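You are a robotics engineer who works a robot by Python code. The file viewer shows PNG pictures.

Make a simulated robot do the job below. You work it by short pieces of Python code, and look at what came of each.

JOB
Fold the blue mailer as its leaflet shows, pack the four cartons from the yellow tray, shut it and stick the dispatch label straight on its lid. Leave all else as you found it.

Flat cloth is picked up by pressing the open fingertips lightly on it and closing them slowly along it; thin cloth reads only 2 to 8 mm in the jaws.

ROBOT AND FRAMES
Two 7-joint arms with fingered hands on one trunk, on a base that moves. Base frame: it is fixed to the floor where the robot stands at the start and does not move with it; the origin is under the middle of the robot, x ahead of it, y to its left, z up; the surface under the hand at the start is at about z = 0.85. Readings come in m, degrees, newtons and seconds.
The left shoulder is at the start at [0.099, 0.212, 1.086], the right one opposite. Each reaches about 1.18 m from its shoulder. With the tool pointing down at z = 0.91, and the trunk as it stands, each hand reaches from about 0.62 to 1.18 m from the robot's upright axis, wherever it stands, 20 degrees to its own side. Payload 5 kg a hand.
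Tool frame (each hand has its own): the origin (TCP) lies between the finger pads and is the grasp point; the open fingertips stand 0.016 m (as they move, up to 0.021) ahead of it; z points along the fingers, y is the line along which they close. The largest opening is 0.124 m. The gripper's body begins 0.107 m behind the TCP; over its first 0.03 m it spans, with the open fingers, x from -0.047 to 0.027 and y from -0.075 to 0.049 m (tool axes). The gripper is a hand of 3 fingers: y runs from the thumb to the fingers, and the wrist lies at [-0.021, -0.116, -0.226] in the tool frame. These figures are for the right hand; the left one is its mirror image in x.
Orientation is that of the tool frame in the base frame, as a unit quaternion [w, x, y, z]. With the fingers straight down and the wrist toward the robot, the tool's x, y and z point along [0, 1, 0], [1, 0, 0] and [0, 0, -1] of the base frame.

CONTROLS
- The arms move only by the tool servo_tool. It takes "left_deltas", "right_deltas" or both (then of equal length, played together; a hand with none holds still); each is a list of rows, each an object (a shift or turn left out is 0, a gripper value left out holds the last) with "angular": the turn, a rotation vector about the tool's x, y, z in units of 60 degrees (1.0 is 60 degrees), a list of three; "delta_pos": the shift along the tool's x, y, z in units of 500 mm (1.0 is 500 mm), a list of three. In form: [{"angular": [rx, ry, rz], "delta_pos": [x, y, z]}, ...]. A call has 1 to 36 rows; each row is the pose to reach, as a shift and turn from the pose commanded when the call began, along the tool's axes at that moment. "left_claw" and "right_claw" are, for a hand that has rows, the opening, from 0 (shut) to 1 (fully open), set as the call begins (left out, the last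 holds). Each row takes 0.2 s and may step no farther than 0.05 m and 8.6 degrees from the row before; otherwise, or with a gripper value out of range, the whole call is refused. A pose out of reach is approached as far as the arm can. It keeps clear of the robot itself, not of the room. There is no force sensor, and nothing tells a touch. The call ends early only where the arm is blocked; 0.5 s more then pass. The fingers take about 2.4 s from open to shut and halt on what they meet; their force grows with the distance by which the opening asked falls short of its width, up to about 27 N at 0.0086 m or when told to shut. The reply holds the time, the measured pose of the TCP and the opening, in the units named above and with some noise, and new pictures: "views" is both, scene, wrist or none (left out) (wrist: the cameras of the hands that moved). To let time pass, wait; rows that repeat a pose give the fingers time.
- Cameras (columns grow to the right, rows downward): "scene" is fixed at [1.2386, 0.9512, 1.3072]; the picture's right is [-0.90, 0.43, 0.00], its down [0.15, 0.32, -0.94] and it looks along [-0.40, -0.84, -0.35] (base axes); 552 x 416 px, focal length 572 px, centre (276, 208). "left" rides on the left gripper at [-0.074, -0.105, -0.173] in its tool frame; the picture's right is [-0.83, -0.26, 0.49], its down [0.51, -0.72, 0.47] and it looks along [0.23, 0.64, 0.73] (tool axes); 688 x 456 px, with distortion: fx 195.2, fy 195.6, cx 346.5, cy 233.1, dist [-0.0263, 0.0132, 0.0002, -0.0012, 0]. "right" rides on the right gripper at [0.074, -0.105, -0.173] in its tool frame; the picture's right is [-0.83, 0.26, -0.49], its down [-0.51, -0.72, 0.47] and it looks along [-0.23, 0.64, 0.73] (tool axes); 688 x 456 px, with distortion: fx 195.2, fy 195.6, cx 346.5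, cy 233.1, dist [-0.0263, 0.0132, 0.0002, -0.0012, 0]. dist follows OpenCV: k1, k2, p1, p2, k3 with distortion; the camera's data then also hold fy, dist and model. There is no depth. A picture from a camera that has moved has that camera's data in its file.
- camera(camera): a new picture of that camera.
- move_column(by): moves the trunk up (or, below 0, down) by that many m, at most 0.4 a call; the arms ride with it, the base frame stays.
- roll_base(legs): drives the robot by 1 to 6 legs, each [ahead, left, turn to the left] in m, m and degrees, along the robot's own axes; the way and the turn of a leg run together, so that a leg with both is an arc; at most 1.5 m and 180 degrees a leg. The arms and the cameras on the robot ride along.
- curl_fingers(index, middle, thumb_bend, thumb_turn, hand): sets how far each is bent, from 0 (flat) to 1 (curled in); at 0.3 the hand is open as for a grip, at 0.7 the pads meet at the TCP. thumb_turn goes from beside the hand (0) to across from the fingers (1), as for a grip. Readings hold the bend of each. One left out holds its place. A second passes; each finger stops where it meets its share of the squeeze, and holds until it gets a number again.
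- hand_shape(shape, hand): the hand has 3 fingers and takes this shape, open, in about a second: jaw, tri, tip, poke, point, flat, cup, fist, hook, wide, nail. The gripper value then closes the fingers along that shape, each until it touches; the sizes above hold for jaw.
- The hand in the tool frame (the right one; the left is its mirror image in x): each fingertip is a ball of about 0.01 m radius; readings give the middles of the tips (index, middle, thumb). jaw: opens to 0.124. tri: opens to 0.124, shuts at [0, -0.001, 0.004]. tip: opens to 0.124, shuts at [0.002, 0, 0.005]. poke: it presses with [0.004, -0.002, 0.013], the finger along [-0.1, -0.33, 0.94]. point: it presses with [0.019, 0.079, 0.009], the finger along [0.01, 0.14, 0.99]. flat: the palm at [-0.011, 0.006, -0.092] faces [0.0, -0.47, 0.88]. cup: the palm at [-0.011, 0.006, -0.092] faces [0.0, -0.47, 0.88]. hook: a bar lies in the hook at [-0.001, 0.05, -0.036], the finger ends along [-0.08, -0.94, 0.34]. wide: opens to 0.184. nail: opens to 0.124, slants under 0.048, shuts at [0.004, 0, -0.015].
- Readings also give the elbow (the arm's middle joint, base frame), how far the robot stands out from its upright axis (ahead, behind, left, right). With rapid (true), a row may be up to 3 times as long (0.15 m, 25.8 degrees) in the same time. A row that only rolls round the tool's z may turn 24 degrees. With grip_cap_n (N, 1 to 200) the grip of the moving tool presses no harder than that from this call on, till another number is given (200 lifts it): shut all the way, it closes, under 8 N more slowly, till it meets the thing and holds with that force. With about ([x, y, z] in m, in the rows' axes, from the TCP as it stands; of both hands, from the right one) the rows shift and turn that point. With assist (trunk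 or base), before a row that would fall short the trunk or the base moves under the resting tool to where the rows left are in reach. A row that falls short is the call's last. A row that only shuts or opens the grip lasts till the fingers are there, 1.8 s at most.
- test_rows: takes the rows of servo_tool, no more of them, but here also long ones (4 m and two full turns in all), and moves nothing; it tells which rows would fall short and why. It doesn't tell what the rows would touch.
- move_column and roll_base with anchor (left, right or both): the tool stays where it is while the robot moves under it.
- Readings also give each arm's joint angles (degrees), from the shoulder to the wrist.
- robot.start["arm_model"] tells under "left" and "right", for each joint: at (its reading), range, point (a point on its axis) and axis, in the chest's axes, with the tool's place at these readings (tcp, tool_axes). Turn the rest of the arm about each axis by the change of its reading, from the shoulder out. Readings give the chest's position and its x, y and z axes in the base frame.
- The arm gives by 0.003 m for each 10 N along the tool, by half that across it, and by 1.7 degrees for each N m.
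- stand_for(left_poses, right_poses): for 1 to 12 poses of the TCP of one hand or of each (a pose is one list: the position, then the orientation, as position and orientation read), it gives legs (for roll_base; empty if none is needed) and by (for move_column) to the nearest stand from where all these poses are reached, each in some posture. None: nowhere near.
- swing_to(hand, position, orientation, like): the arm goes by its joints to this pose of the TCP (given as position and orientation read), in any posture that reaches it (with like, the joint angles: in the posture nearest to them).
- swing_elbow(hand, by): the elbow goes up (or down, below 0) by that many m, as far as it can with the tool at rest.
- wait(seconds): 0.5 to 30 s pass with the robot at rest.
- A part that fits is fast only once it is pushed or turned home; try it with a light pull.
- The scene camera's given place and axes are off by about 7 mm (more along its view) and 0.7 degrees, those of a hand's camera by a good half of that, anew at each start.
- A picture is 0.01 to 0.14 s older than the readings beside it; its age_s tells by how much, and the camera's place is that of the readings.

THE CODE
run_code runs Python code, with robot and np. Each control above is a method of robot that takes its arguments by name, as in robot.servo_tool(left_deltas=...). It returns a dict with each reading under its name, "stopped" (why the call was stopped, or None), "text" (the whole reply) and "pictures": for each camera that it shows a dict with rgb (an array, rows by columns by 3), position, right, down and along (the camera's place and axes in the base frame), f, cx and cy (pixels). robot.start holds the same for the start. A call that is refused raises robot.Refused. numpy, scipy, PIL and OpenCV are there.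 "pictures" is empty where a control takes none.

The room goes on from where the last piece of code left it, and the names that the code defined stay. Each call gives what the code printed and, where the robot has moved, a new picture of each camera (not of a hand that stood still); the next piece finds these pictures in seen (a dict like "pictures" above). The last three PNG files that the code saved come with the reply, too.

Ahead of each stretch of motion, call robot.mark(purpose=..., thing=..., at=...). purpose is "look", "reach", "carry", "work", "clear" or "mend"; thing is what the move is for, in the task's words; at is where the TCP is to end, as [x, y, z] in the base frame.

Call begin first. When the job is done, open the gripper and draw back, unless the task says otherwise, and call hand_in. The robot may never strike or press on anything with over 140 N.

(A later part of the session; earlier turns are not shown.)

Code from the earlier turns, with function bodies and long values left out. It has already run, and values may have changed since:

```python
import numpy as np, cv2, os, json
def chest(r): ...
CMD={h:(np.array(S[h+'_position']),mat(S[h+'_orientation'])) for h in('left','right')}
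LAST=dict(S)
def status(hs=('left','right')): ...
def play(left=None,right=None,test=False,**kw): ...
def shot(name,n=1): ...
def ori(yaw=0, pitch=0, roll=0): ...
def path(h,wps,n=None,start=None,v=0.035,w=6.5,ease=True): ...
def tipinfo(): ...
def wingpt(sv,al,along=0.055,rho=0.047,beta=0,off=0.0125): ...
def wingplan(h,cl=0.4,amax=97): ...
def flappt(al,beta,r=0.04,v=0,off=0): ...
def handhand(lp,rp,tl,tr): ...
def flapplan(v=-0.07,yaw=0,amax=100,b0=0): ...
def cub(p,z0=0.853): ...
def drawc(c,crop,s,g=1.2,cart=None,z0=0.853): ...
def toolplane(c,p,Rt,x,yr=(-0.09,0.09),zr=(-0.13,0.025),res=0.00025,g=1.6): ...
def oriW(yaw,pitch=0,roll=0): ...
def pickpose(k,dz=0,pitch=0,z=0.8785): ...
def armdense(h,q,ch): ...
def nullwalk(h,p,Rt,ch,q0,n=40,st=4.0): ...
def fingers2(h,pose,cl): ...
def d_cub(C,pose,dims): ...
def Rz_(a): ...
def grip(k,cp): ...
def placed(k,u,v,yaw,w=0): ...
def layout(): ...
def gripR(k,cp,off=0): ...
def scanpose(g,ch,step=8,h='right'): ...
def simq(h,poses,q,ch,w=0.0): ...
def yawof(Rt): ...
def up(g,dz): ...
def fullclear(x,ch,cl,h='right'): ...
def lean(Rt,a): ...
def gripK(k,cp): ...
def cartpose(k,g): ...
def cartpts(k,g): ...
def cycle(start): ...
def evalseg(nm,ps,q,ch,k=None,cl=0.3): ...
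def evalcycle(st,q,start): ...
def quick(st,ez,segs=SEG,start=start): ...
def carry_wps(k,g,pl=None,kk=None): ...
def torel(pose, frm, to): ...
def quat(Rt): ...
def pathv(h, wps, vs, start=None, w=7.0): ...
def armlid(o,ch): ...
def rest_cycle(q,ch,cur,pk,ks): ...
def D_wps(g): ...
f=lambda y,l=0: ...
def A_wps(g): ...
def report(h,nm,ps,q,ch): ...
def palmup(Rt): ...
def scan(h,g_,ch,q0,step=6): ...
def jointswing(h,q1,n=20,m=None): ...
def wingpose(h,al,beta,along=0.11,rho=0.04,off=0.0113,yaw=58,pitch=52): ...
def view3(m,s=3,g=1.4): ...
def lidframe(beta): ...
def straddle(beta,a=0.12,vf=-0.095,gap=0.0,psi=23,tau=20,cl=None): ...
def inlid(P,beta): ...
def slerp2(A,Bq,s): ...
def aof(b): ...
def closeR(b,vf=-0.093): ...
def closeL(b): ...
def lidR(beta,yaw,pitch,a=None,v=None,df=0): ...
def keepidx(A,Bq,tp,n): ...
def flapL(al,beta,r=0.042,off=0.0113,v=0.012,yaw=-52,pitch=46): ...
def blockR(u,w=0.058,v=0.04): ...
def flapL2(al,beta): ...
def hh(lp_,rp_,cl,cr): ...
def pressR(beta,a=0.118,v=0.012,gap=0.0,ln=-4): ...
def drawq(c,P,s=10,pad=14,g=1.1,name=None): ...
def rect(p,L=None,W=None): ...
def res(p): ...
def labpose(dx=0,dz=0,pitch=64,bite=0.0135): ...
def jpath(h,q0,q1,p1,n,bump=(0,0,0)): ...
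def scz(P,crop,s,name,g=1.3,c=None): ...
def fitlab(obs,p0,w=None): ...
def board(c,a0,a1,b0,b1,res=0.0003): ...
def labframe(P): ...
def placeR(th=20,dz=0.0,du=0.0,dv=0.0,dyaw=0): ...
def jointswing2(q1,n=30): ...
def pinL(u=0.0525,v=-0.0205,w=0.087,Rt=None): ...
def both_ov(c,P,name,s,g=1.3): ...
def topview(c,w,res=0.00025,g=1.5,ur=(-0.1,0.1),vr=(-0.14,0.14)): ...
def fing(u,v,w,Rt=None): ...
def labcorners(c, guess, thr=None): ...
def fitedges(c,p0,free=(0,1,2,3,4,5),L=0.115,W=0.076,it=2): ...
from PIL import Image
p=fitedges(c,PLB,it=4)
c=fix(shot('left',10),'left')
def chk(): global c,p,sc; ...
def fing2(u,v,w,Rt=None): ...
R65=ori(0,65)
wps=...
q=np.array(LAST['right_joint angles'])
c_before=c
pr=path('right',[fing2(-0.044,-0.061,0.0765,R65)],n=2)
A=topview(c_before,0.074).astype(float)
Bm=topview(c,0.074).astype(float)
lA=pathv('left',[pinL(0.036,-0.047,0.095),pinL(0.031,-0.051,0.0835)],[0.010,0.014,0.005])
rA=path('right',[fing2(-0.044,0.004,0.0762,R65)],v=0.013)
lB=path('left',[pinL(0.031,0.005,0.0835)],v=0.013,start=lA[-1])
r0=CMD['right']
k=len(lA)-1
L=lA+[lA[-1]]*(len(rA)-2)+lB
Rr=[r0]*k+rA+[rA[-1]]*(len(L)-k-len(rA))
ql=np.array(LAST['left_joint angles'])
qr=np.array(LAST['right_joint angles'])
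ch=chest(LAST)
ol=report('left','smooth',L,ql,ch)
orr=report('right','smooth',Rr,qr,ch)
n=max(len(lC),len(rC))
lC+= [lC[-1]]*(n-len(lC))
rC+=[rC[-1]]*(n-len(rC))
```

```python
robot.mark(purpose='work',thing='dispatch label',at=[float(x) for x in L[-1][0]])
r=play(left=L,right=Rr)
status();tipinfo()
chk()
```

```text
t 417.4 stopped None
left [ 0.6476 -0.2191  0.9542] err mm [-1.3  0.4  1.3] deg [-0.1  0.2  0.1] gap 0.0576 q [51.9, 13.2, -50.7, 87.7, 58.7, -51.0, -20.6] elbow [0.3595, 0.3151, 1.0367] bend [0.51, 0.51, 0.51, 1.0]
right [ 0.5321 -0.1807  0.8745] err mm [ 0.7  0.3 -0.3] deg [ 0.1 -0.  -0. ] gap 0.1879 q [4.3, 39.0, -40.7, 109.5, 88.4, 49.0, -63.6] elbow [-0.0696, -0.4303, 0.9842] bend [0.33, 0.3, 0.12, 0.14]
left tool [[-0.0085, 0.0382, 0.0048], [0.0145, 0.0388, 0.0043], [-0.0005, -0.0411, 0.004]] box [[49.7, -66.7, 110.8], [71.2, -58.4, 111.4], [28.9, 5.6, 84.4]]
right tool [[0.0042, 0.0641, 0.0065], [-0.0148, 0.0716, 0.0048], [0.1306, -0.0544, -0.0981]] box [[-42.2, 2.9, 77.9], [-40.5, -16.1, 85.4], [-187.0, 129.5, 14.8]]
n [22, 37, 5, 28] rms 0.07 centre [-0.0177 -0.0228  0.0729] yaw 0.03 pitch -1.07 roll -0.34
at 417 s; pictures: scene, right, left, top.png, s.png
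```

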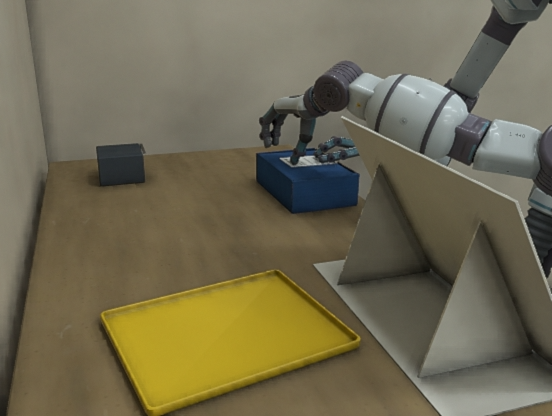

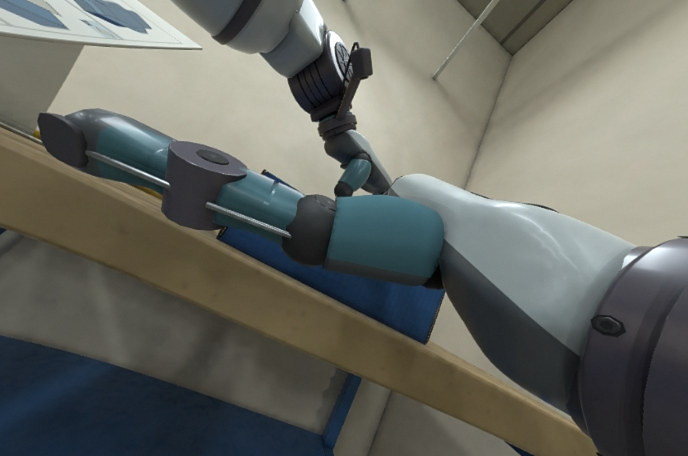

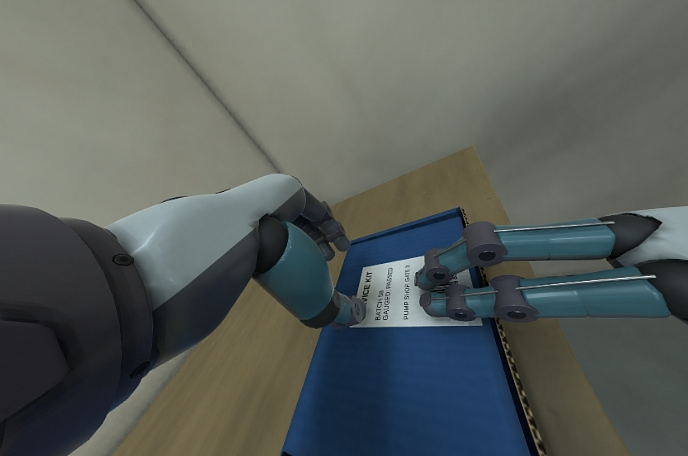

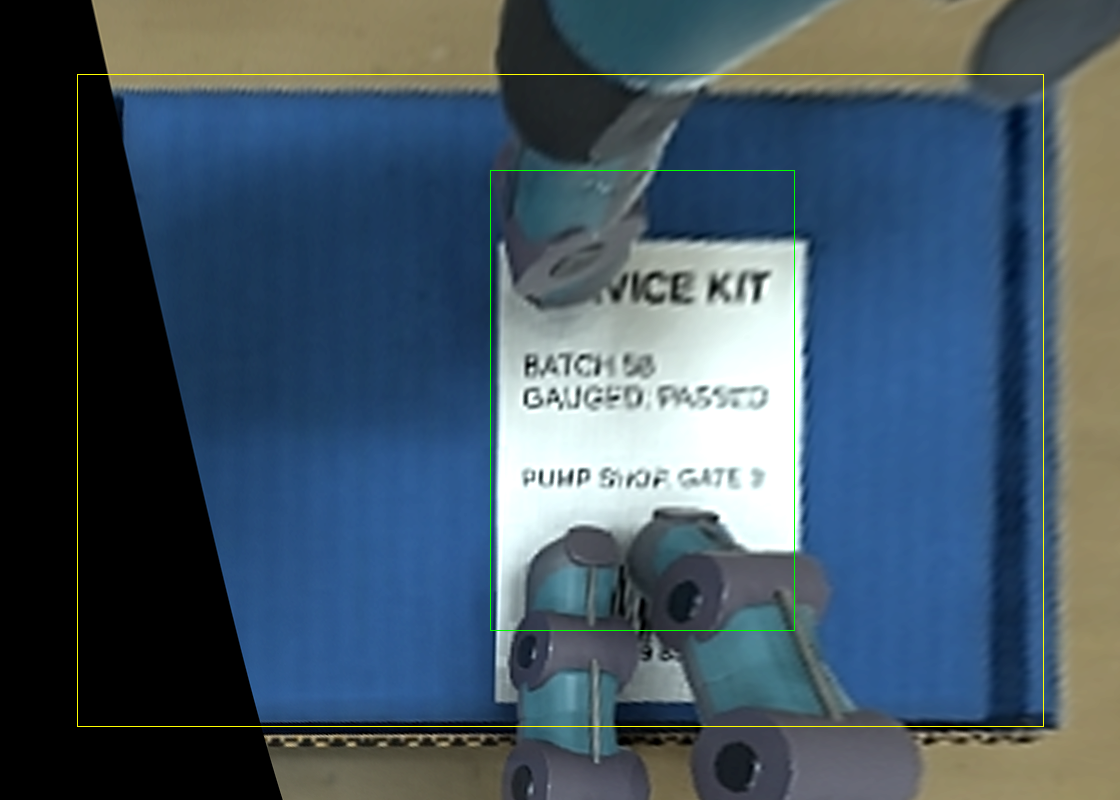

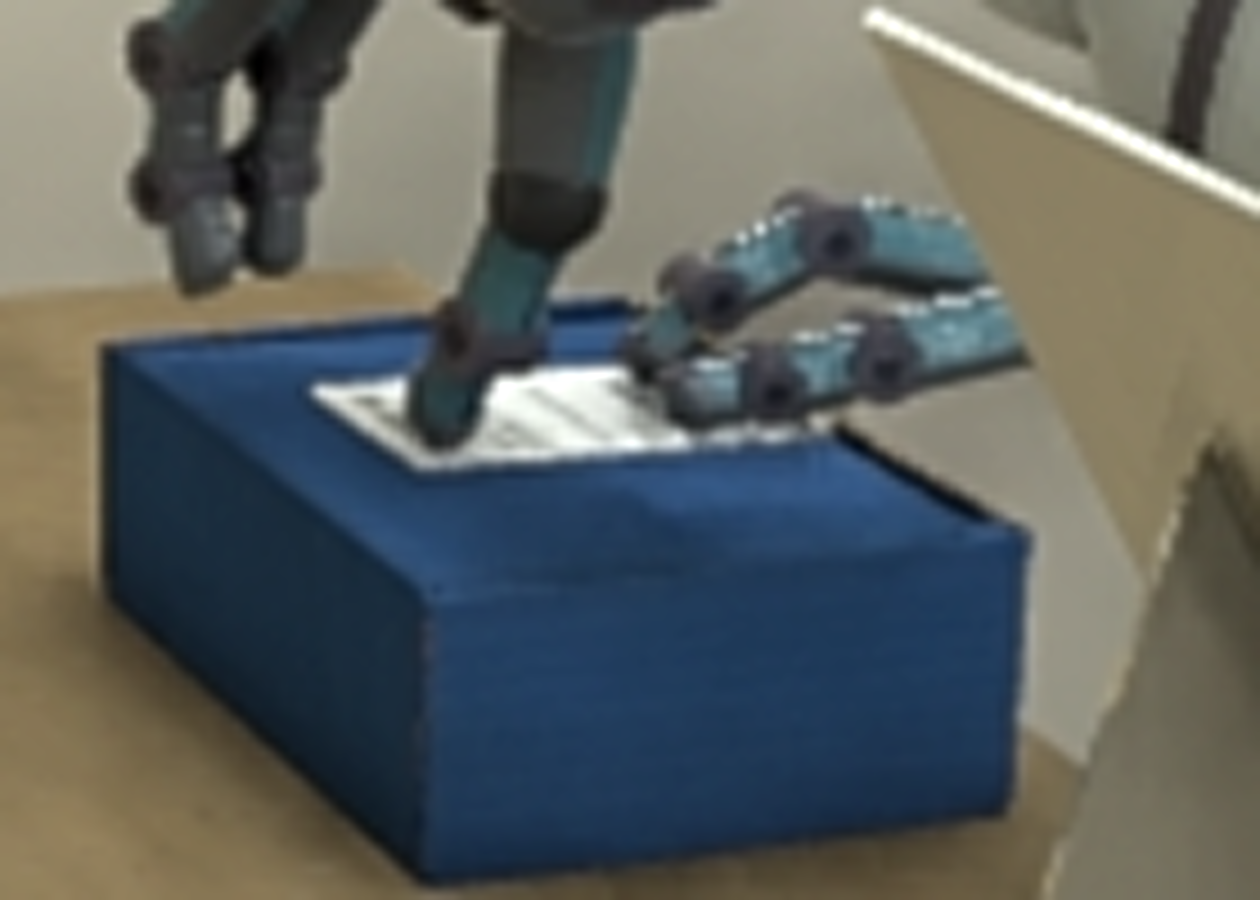

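```python
PLB=p.copy()
rC=pathv('right',[fing2(-0.047,0.002,0.095,R65),fing2(-0.080,-0.04,0.145,R65),fing2(-0.125,-0.10,0.195,R65)],[0.014,0.028,0.04,0.02])
lD=pathv('left',[pinL(0.010,-0.011,0.0828),pinL(-0.013,-0.023,0.0818),pinL(-0.014,-0.023,0.078)],[0.010,0.014,0.006,0.002])
L=[CMD['left']]*1+lD+[lD[-1]]*2
n=max(len(L),len(rC));L+=[L[-1]]*(n-len(L));rC+=[rC[-1]]*(n-len(rC))
ql=np.array(LAST['left_joint angles']);qr=np.array(LAST['right_joint angles']);ch=chest(LAST)
ol=report('left','press',L,ql,ch);orr=report('right','back',rC,qr,ch)
hh(L,rC,0.47,1.0)
robot.mark(purpose='work',thing='dispatch label',at=[float(x) for x in L[-1][0]])
r=play(left=L,right=rC)
status();tipinfo()
chk()
```

```text
left press 10 mg 35 err 0.0 easel 0.12 wall 0.596 table 0.157 [ 49.  12. -52.  92.  52. -51. -15.] [0.34 0.31 1.02] dq 1.0
  right back 10 mg 15 err 0.0 easel 0.363 wall 0.152 table 0.058 [-11.  60. -29. 129.  98.  55. -63.] [-0.13 -0.55  1.12] dq 4.0
hh [(0.048, 22, 9), (0.051, 23, 9), (0.061, 24, 9), (0.07, 8, 9), (0.079, 4, 9), (0.084, 5, 9), (0.092, 5, 9), (0.091, 5, 9), (0.091, 5, 9), (0.091, 5, 9)]
t 419.7 stopped None
left [ 0.6016 -0.2419  0.9532] err mm [0.1 1.3 5.8] deg [ 0.4  0.2 -0.1] gap 0.0558 q [49.4, 12.1, -52.4, 92.3, 52.5, -52.0, -14.8] elbow [0.3426, 0.3071, 1.0224] bend [0.51, 0.51, 0.52, 1.0]
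right [ 0.4403 -0.2762  0.992 ] err mm [-0.9  0.9 -1.6] deg [0.1 0.1 0.1] gap 0.1874 q [-11.0, 60.2, -29.4, 129.3, 97.8, 54.9, -62.7] elbow [-0.1324, -0.5498, 1.12] bend [0.34, 0.3, 0.12, 0.14]
left tool [[-0.0085, 0.0382, 0.0048], [0.0145, 0.0388, 0.0043], [0.0, -0.038, 0.004]] box [[5.9, -93.7, 109.5], [27.4, -85.5, 110.1], [-13.1, -23.7, 84.7]]
right tool [[0.0049, 0.0628, 0.0056], [-0.0148, 0.0716, 0.0048], [0.1306, -0.0544, -0.0981]] box [[-126.0, -99.8, 194.5], [-122.9, -119.5, 202.8], [-269.8, 25.8, 132.6]]
n [14, 40, 40, 38] rms 0.21 centre [-0.0175 -0.0232  0.0739] yaw 0.20 pitch -1.40 roll -0.13
at 420 s; pictures: scene, right, left, top.png, s.png
```

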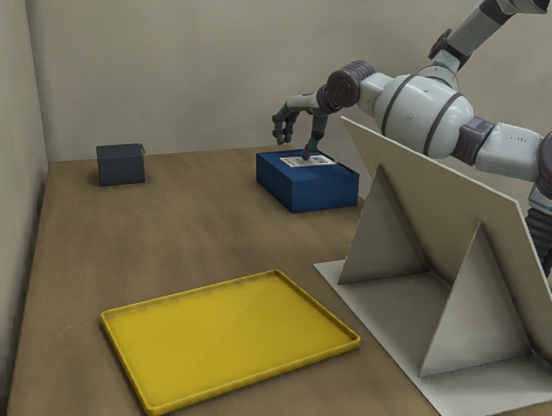

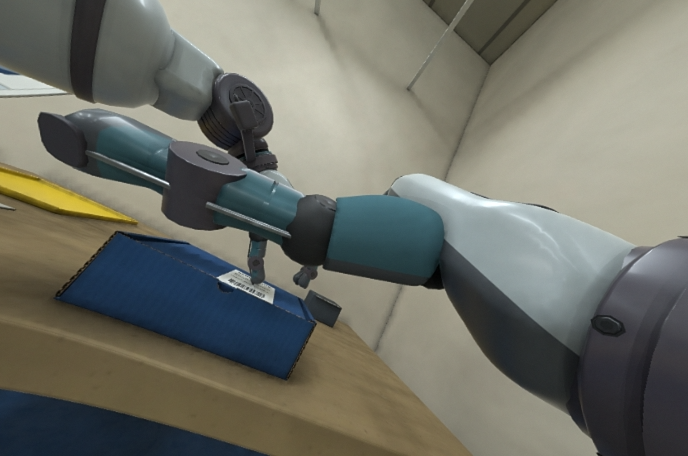

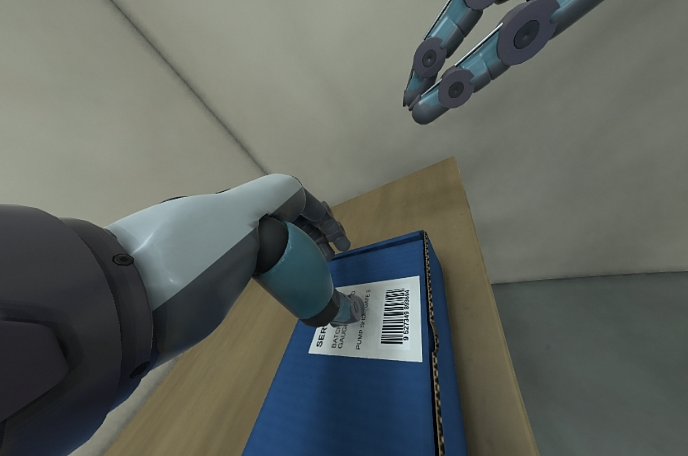

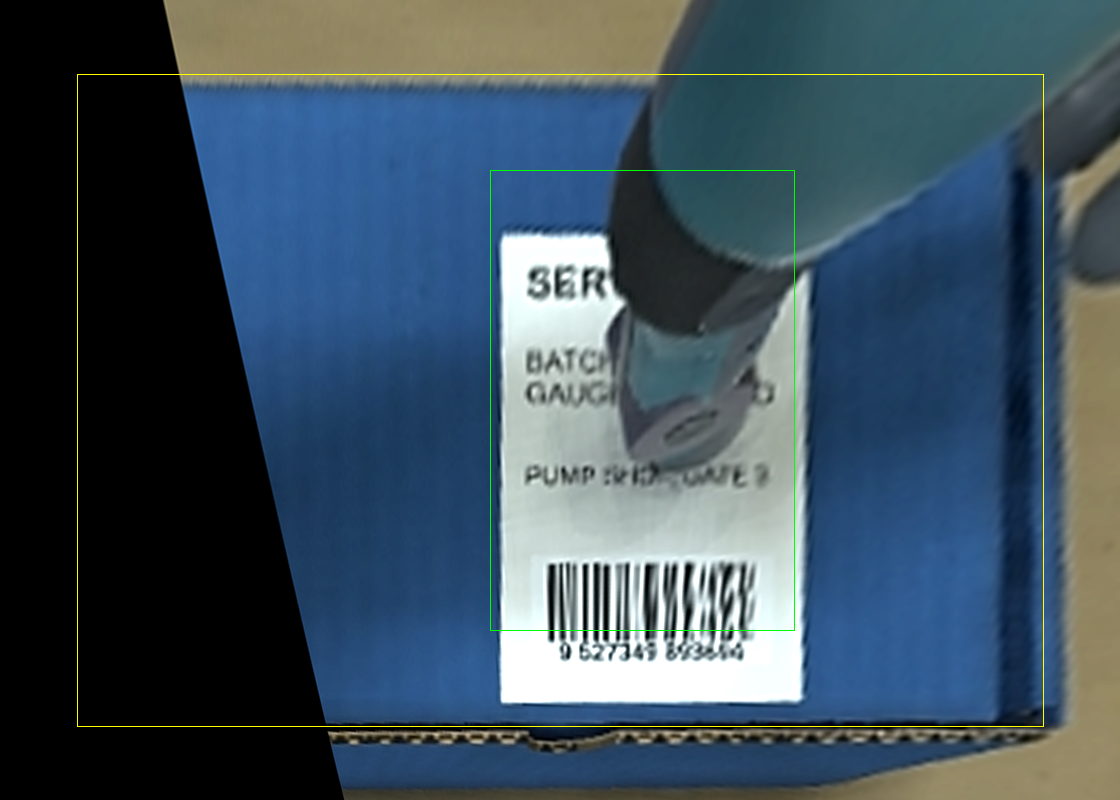

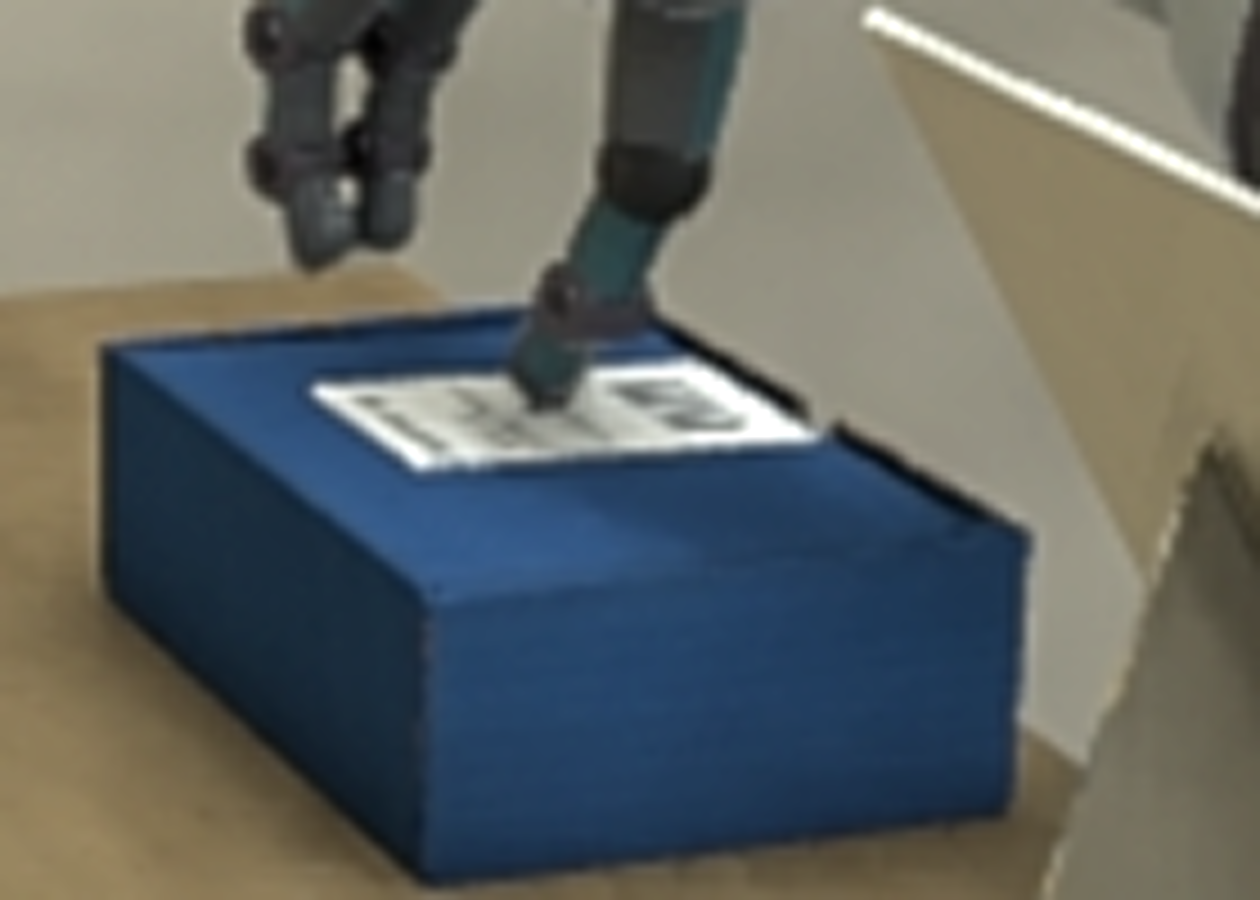

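```python
lC=pathv('left',[pinL(-0.014,-0.023,0.105),pinL(-0.016,0.0,0.165),pinL(-0.025,0.04,0.235)],[0.018,0.03,0.04,0.018])
rC=path('right',[fing2(-0.130,-0.125,0.215,R65)],n=len(lC))
ql=np.array(LAST['left_joint angles']);qr=np.array(LAST['right_joint angles']);ch=chest(LAST)
ol=report('left','back',lC,ql,ch);orr=report('right','back',rC,qr,ch)
hh(lC,rC,1.0,1.0)
robot.mark(purpose='clear',thing='blue mailer',at=[float(x) for x in lC[-1][0]])
r=play(left=lC,right=rC,left_claw=1.0,right_claw=1.0,grip_cap_n=200)
status();tipinfo()
chk()
```

```text
left back 6 mg 35 err 0.0 easel 0.16 wall 0.596 table 0.17 [ 56.  18. -46. 105.  58. -64.  -7.] [0.38 0.35 1.07] dq 3.0
  right back 6 mg 13 err 0.0 easel 0.508 wall 0.129 table 0.185 [-14.  65. -26. 131. 100.  57. -60.] [-0.13 -0.57  1.16] dq 1.0
hh [(0.094, 5, 9), (0.105, 5, 9), (0.121, 9, 9), (0.122, 9, 9), (0.127, 9, 9), (0.134, 9, 9)]
t 421.4 stopped None
left [ 0.5965 -0.1802  1.1047] err mm [ 0.2 -0.7  0.3] deg [-0.1  0.2  0.1] gap 0.1174 q [55.9, 17.8, -46.3, 105.4, 57.8, -64.0, -6.6] elbow [0.3814, 0.3508, 1.0684] bend [0.32, 0.3, 0.34, 0.98]
right [ 0.4342 -0.3017  1.0125] err mm [ 0.3 -0.2 -1.1] deg [0.1 0.2 0.1] gap 0.1158 q [-14.3, 65.5, -26.0, 131.1, 99.5, 56.8, -59.9] elbow [-0.1324, -0.5739, 1.1591] bend [0.3, 0.3, 0.35, 0.97]
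left tool [[-0.0092, 0.066, 0.0065], [0.0153, 0.0718, 0.0044], [0.0003, -0.0721, 0.0022]] box [[4.6, -57.7, 269.2], [29.1, -52.8, 273.1], [-36.0, 67.5, 226.0]]
right tool [[0.0089, 0.0706, 0.0047], [-0.0148, 0.0716, 0.0048], [0.0001, -0.0734, 0.0018]] box [[-127.1, -121.8, 222.4], [-126.6, -145.5, 223.2], [-191.1, -130.5, 93.3]]
n [40, 40, 40, 40] rms 0.07 centre [-0.018  -0.023   0.0735] yaw 0.26 pitch -1.42 roll -0.72
at 424 s; pictures: scene, right, left, top.png, s.png
```

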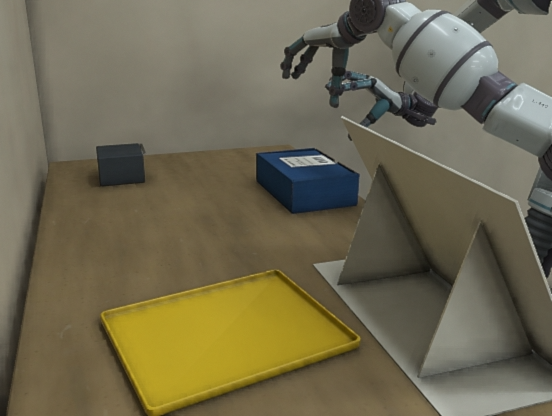

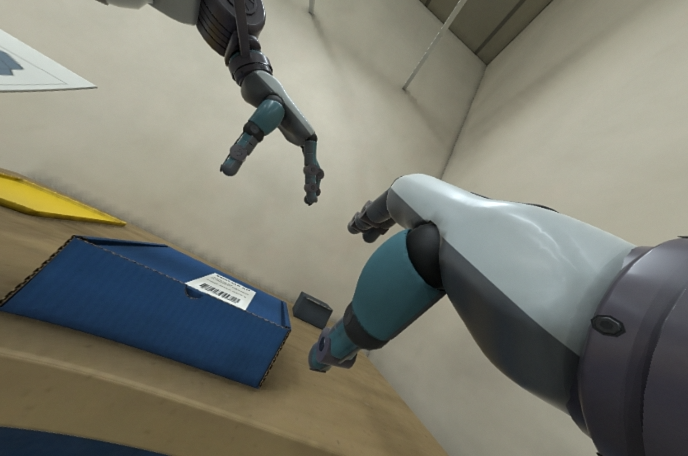

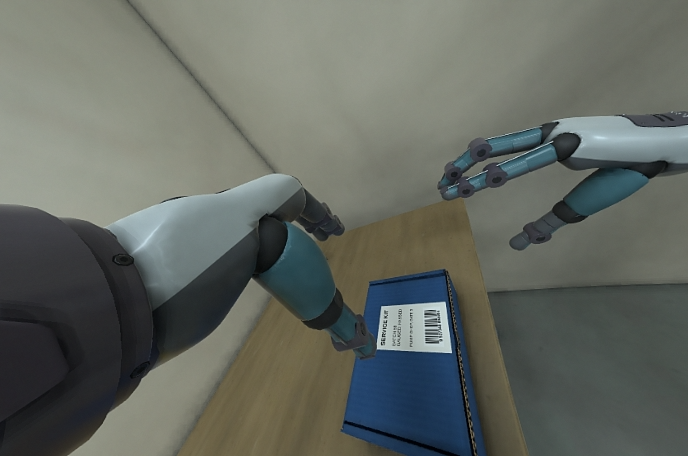

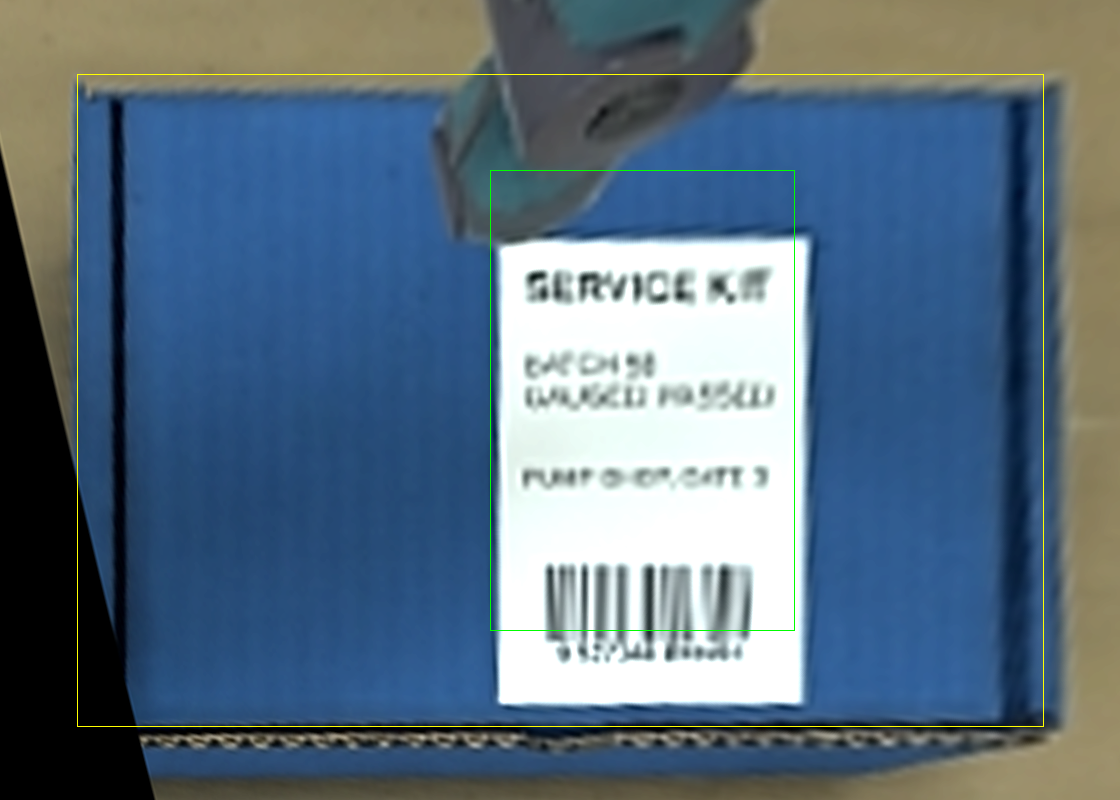

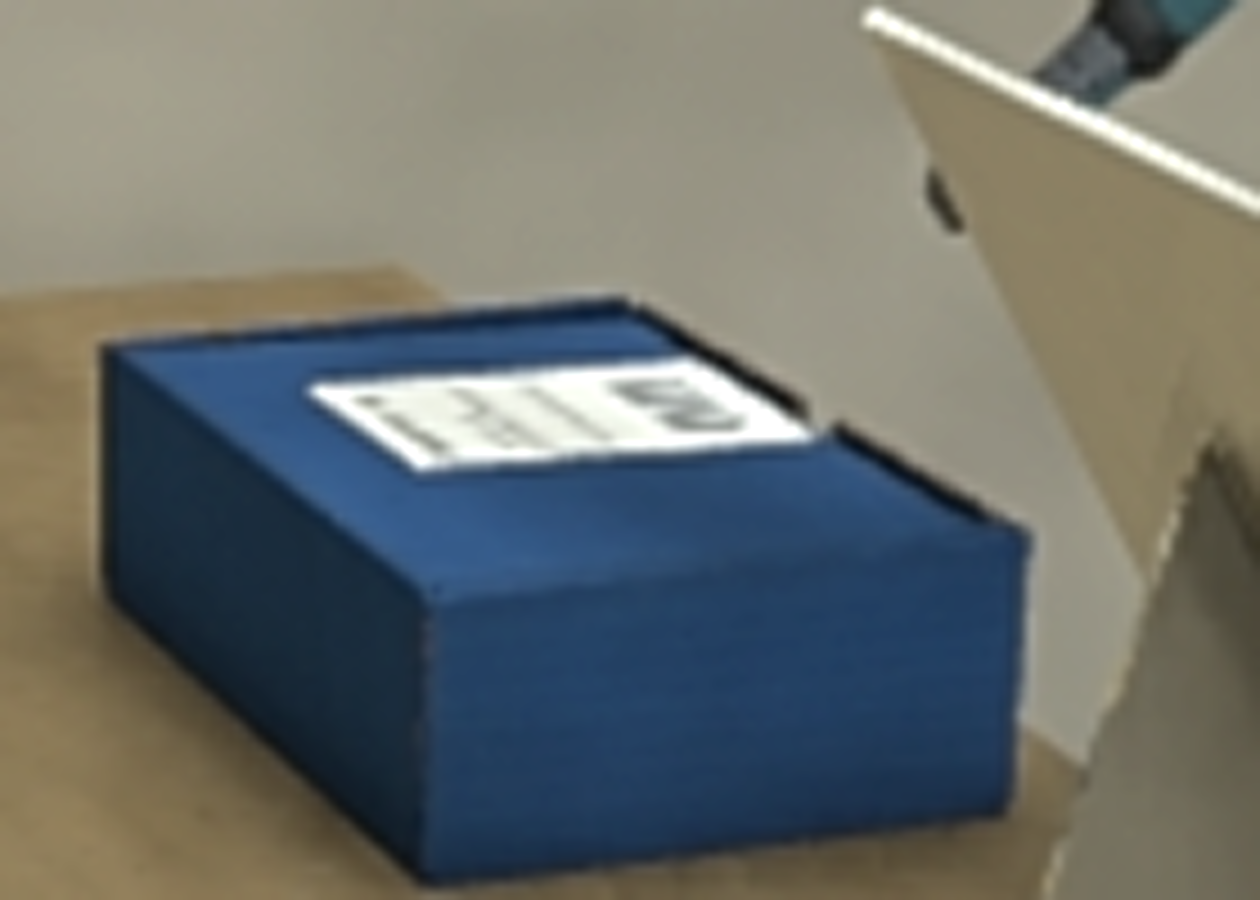

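```python
s0=robot.start['pictures']['scene']['rgb'];s1=shot('scene',6)['rgb']
im=np.vstack([np.hstack([s0,s1]),np.hstack([np.dstack([s0[...,1],s1[...,1],s1[...,1]]),np.clip(np.abs(s0.astype(int)-s1.astype(int))*3,0,255)])]).astype(np.uint8)
Image.fromarray(cv2.resize(im,None,fx=1.4,fy=1.4,interpolation=cv2.INTER_CUBIC)).save('a.png')
```

```text
at 426 s; pictures: a.png
```

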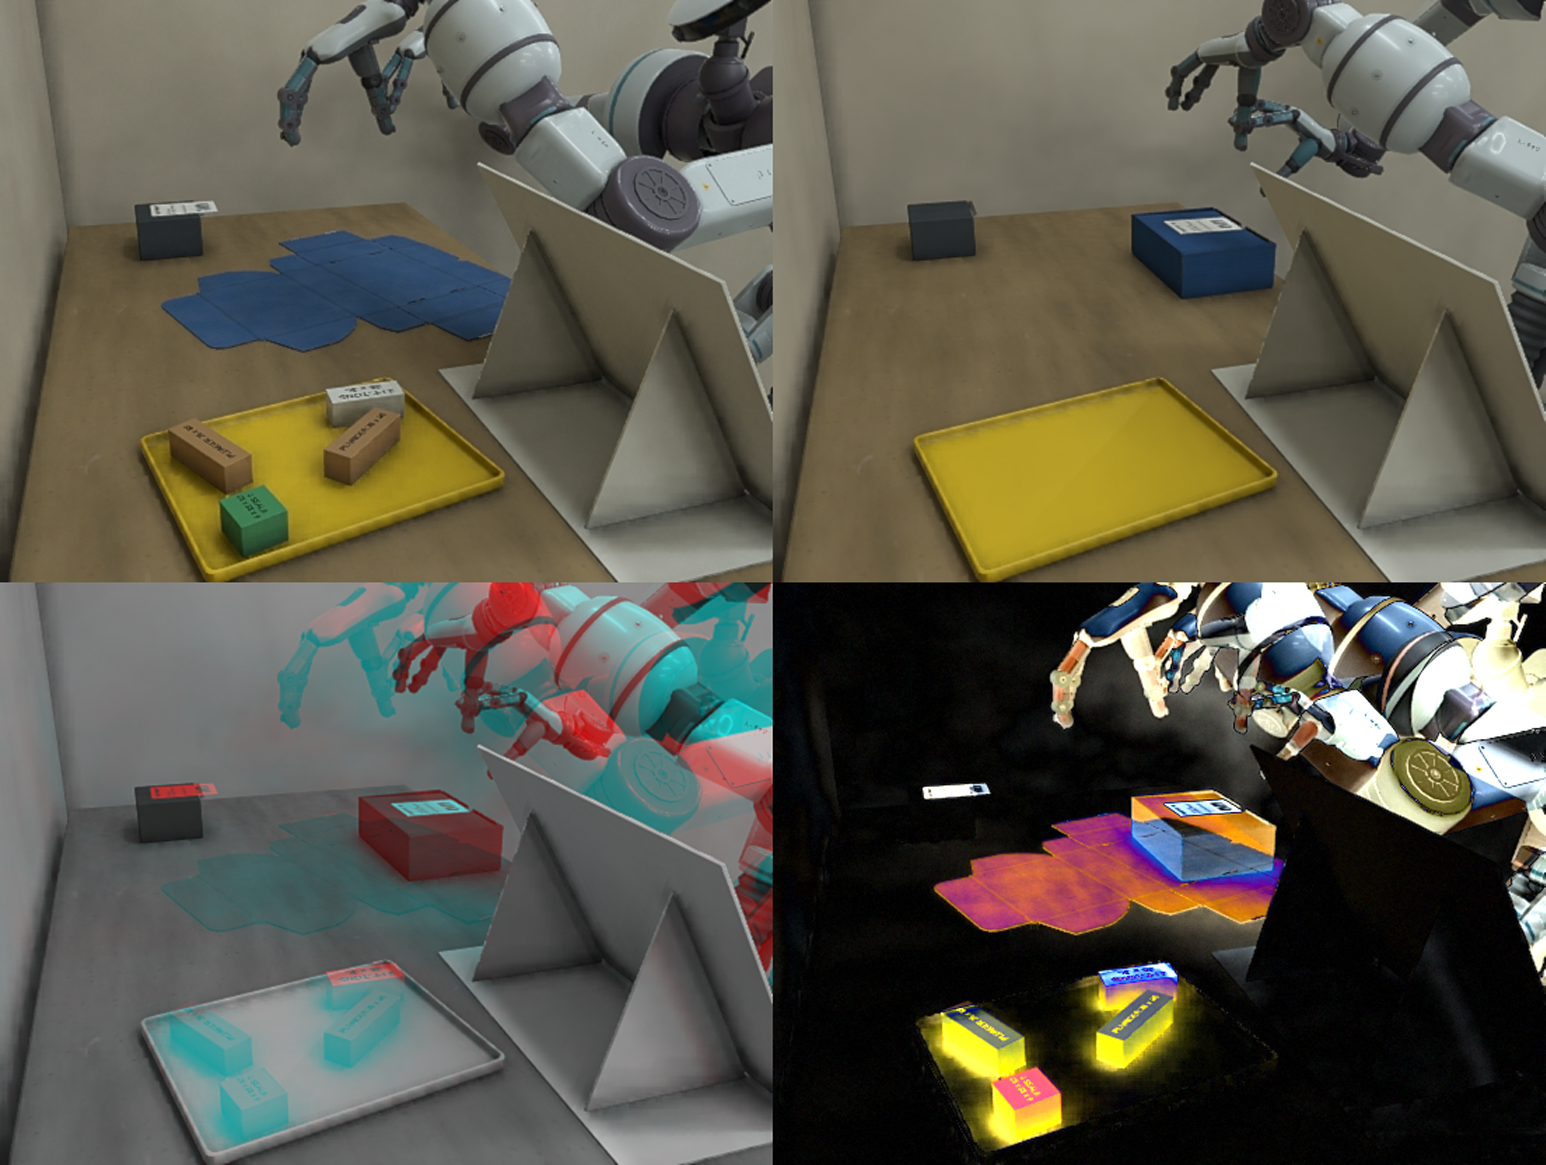

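Request:
hand_in()

```text
Handed in.
```

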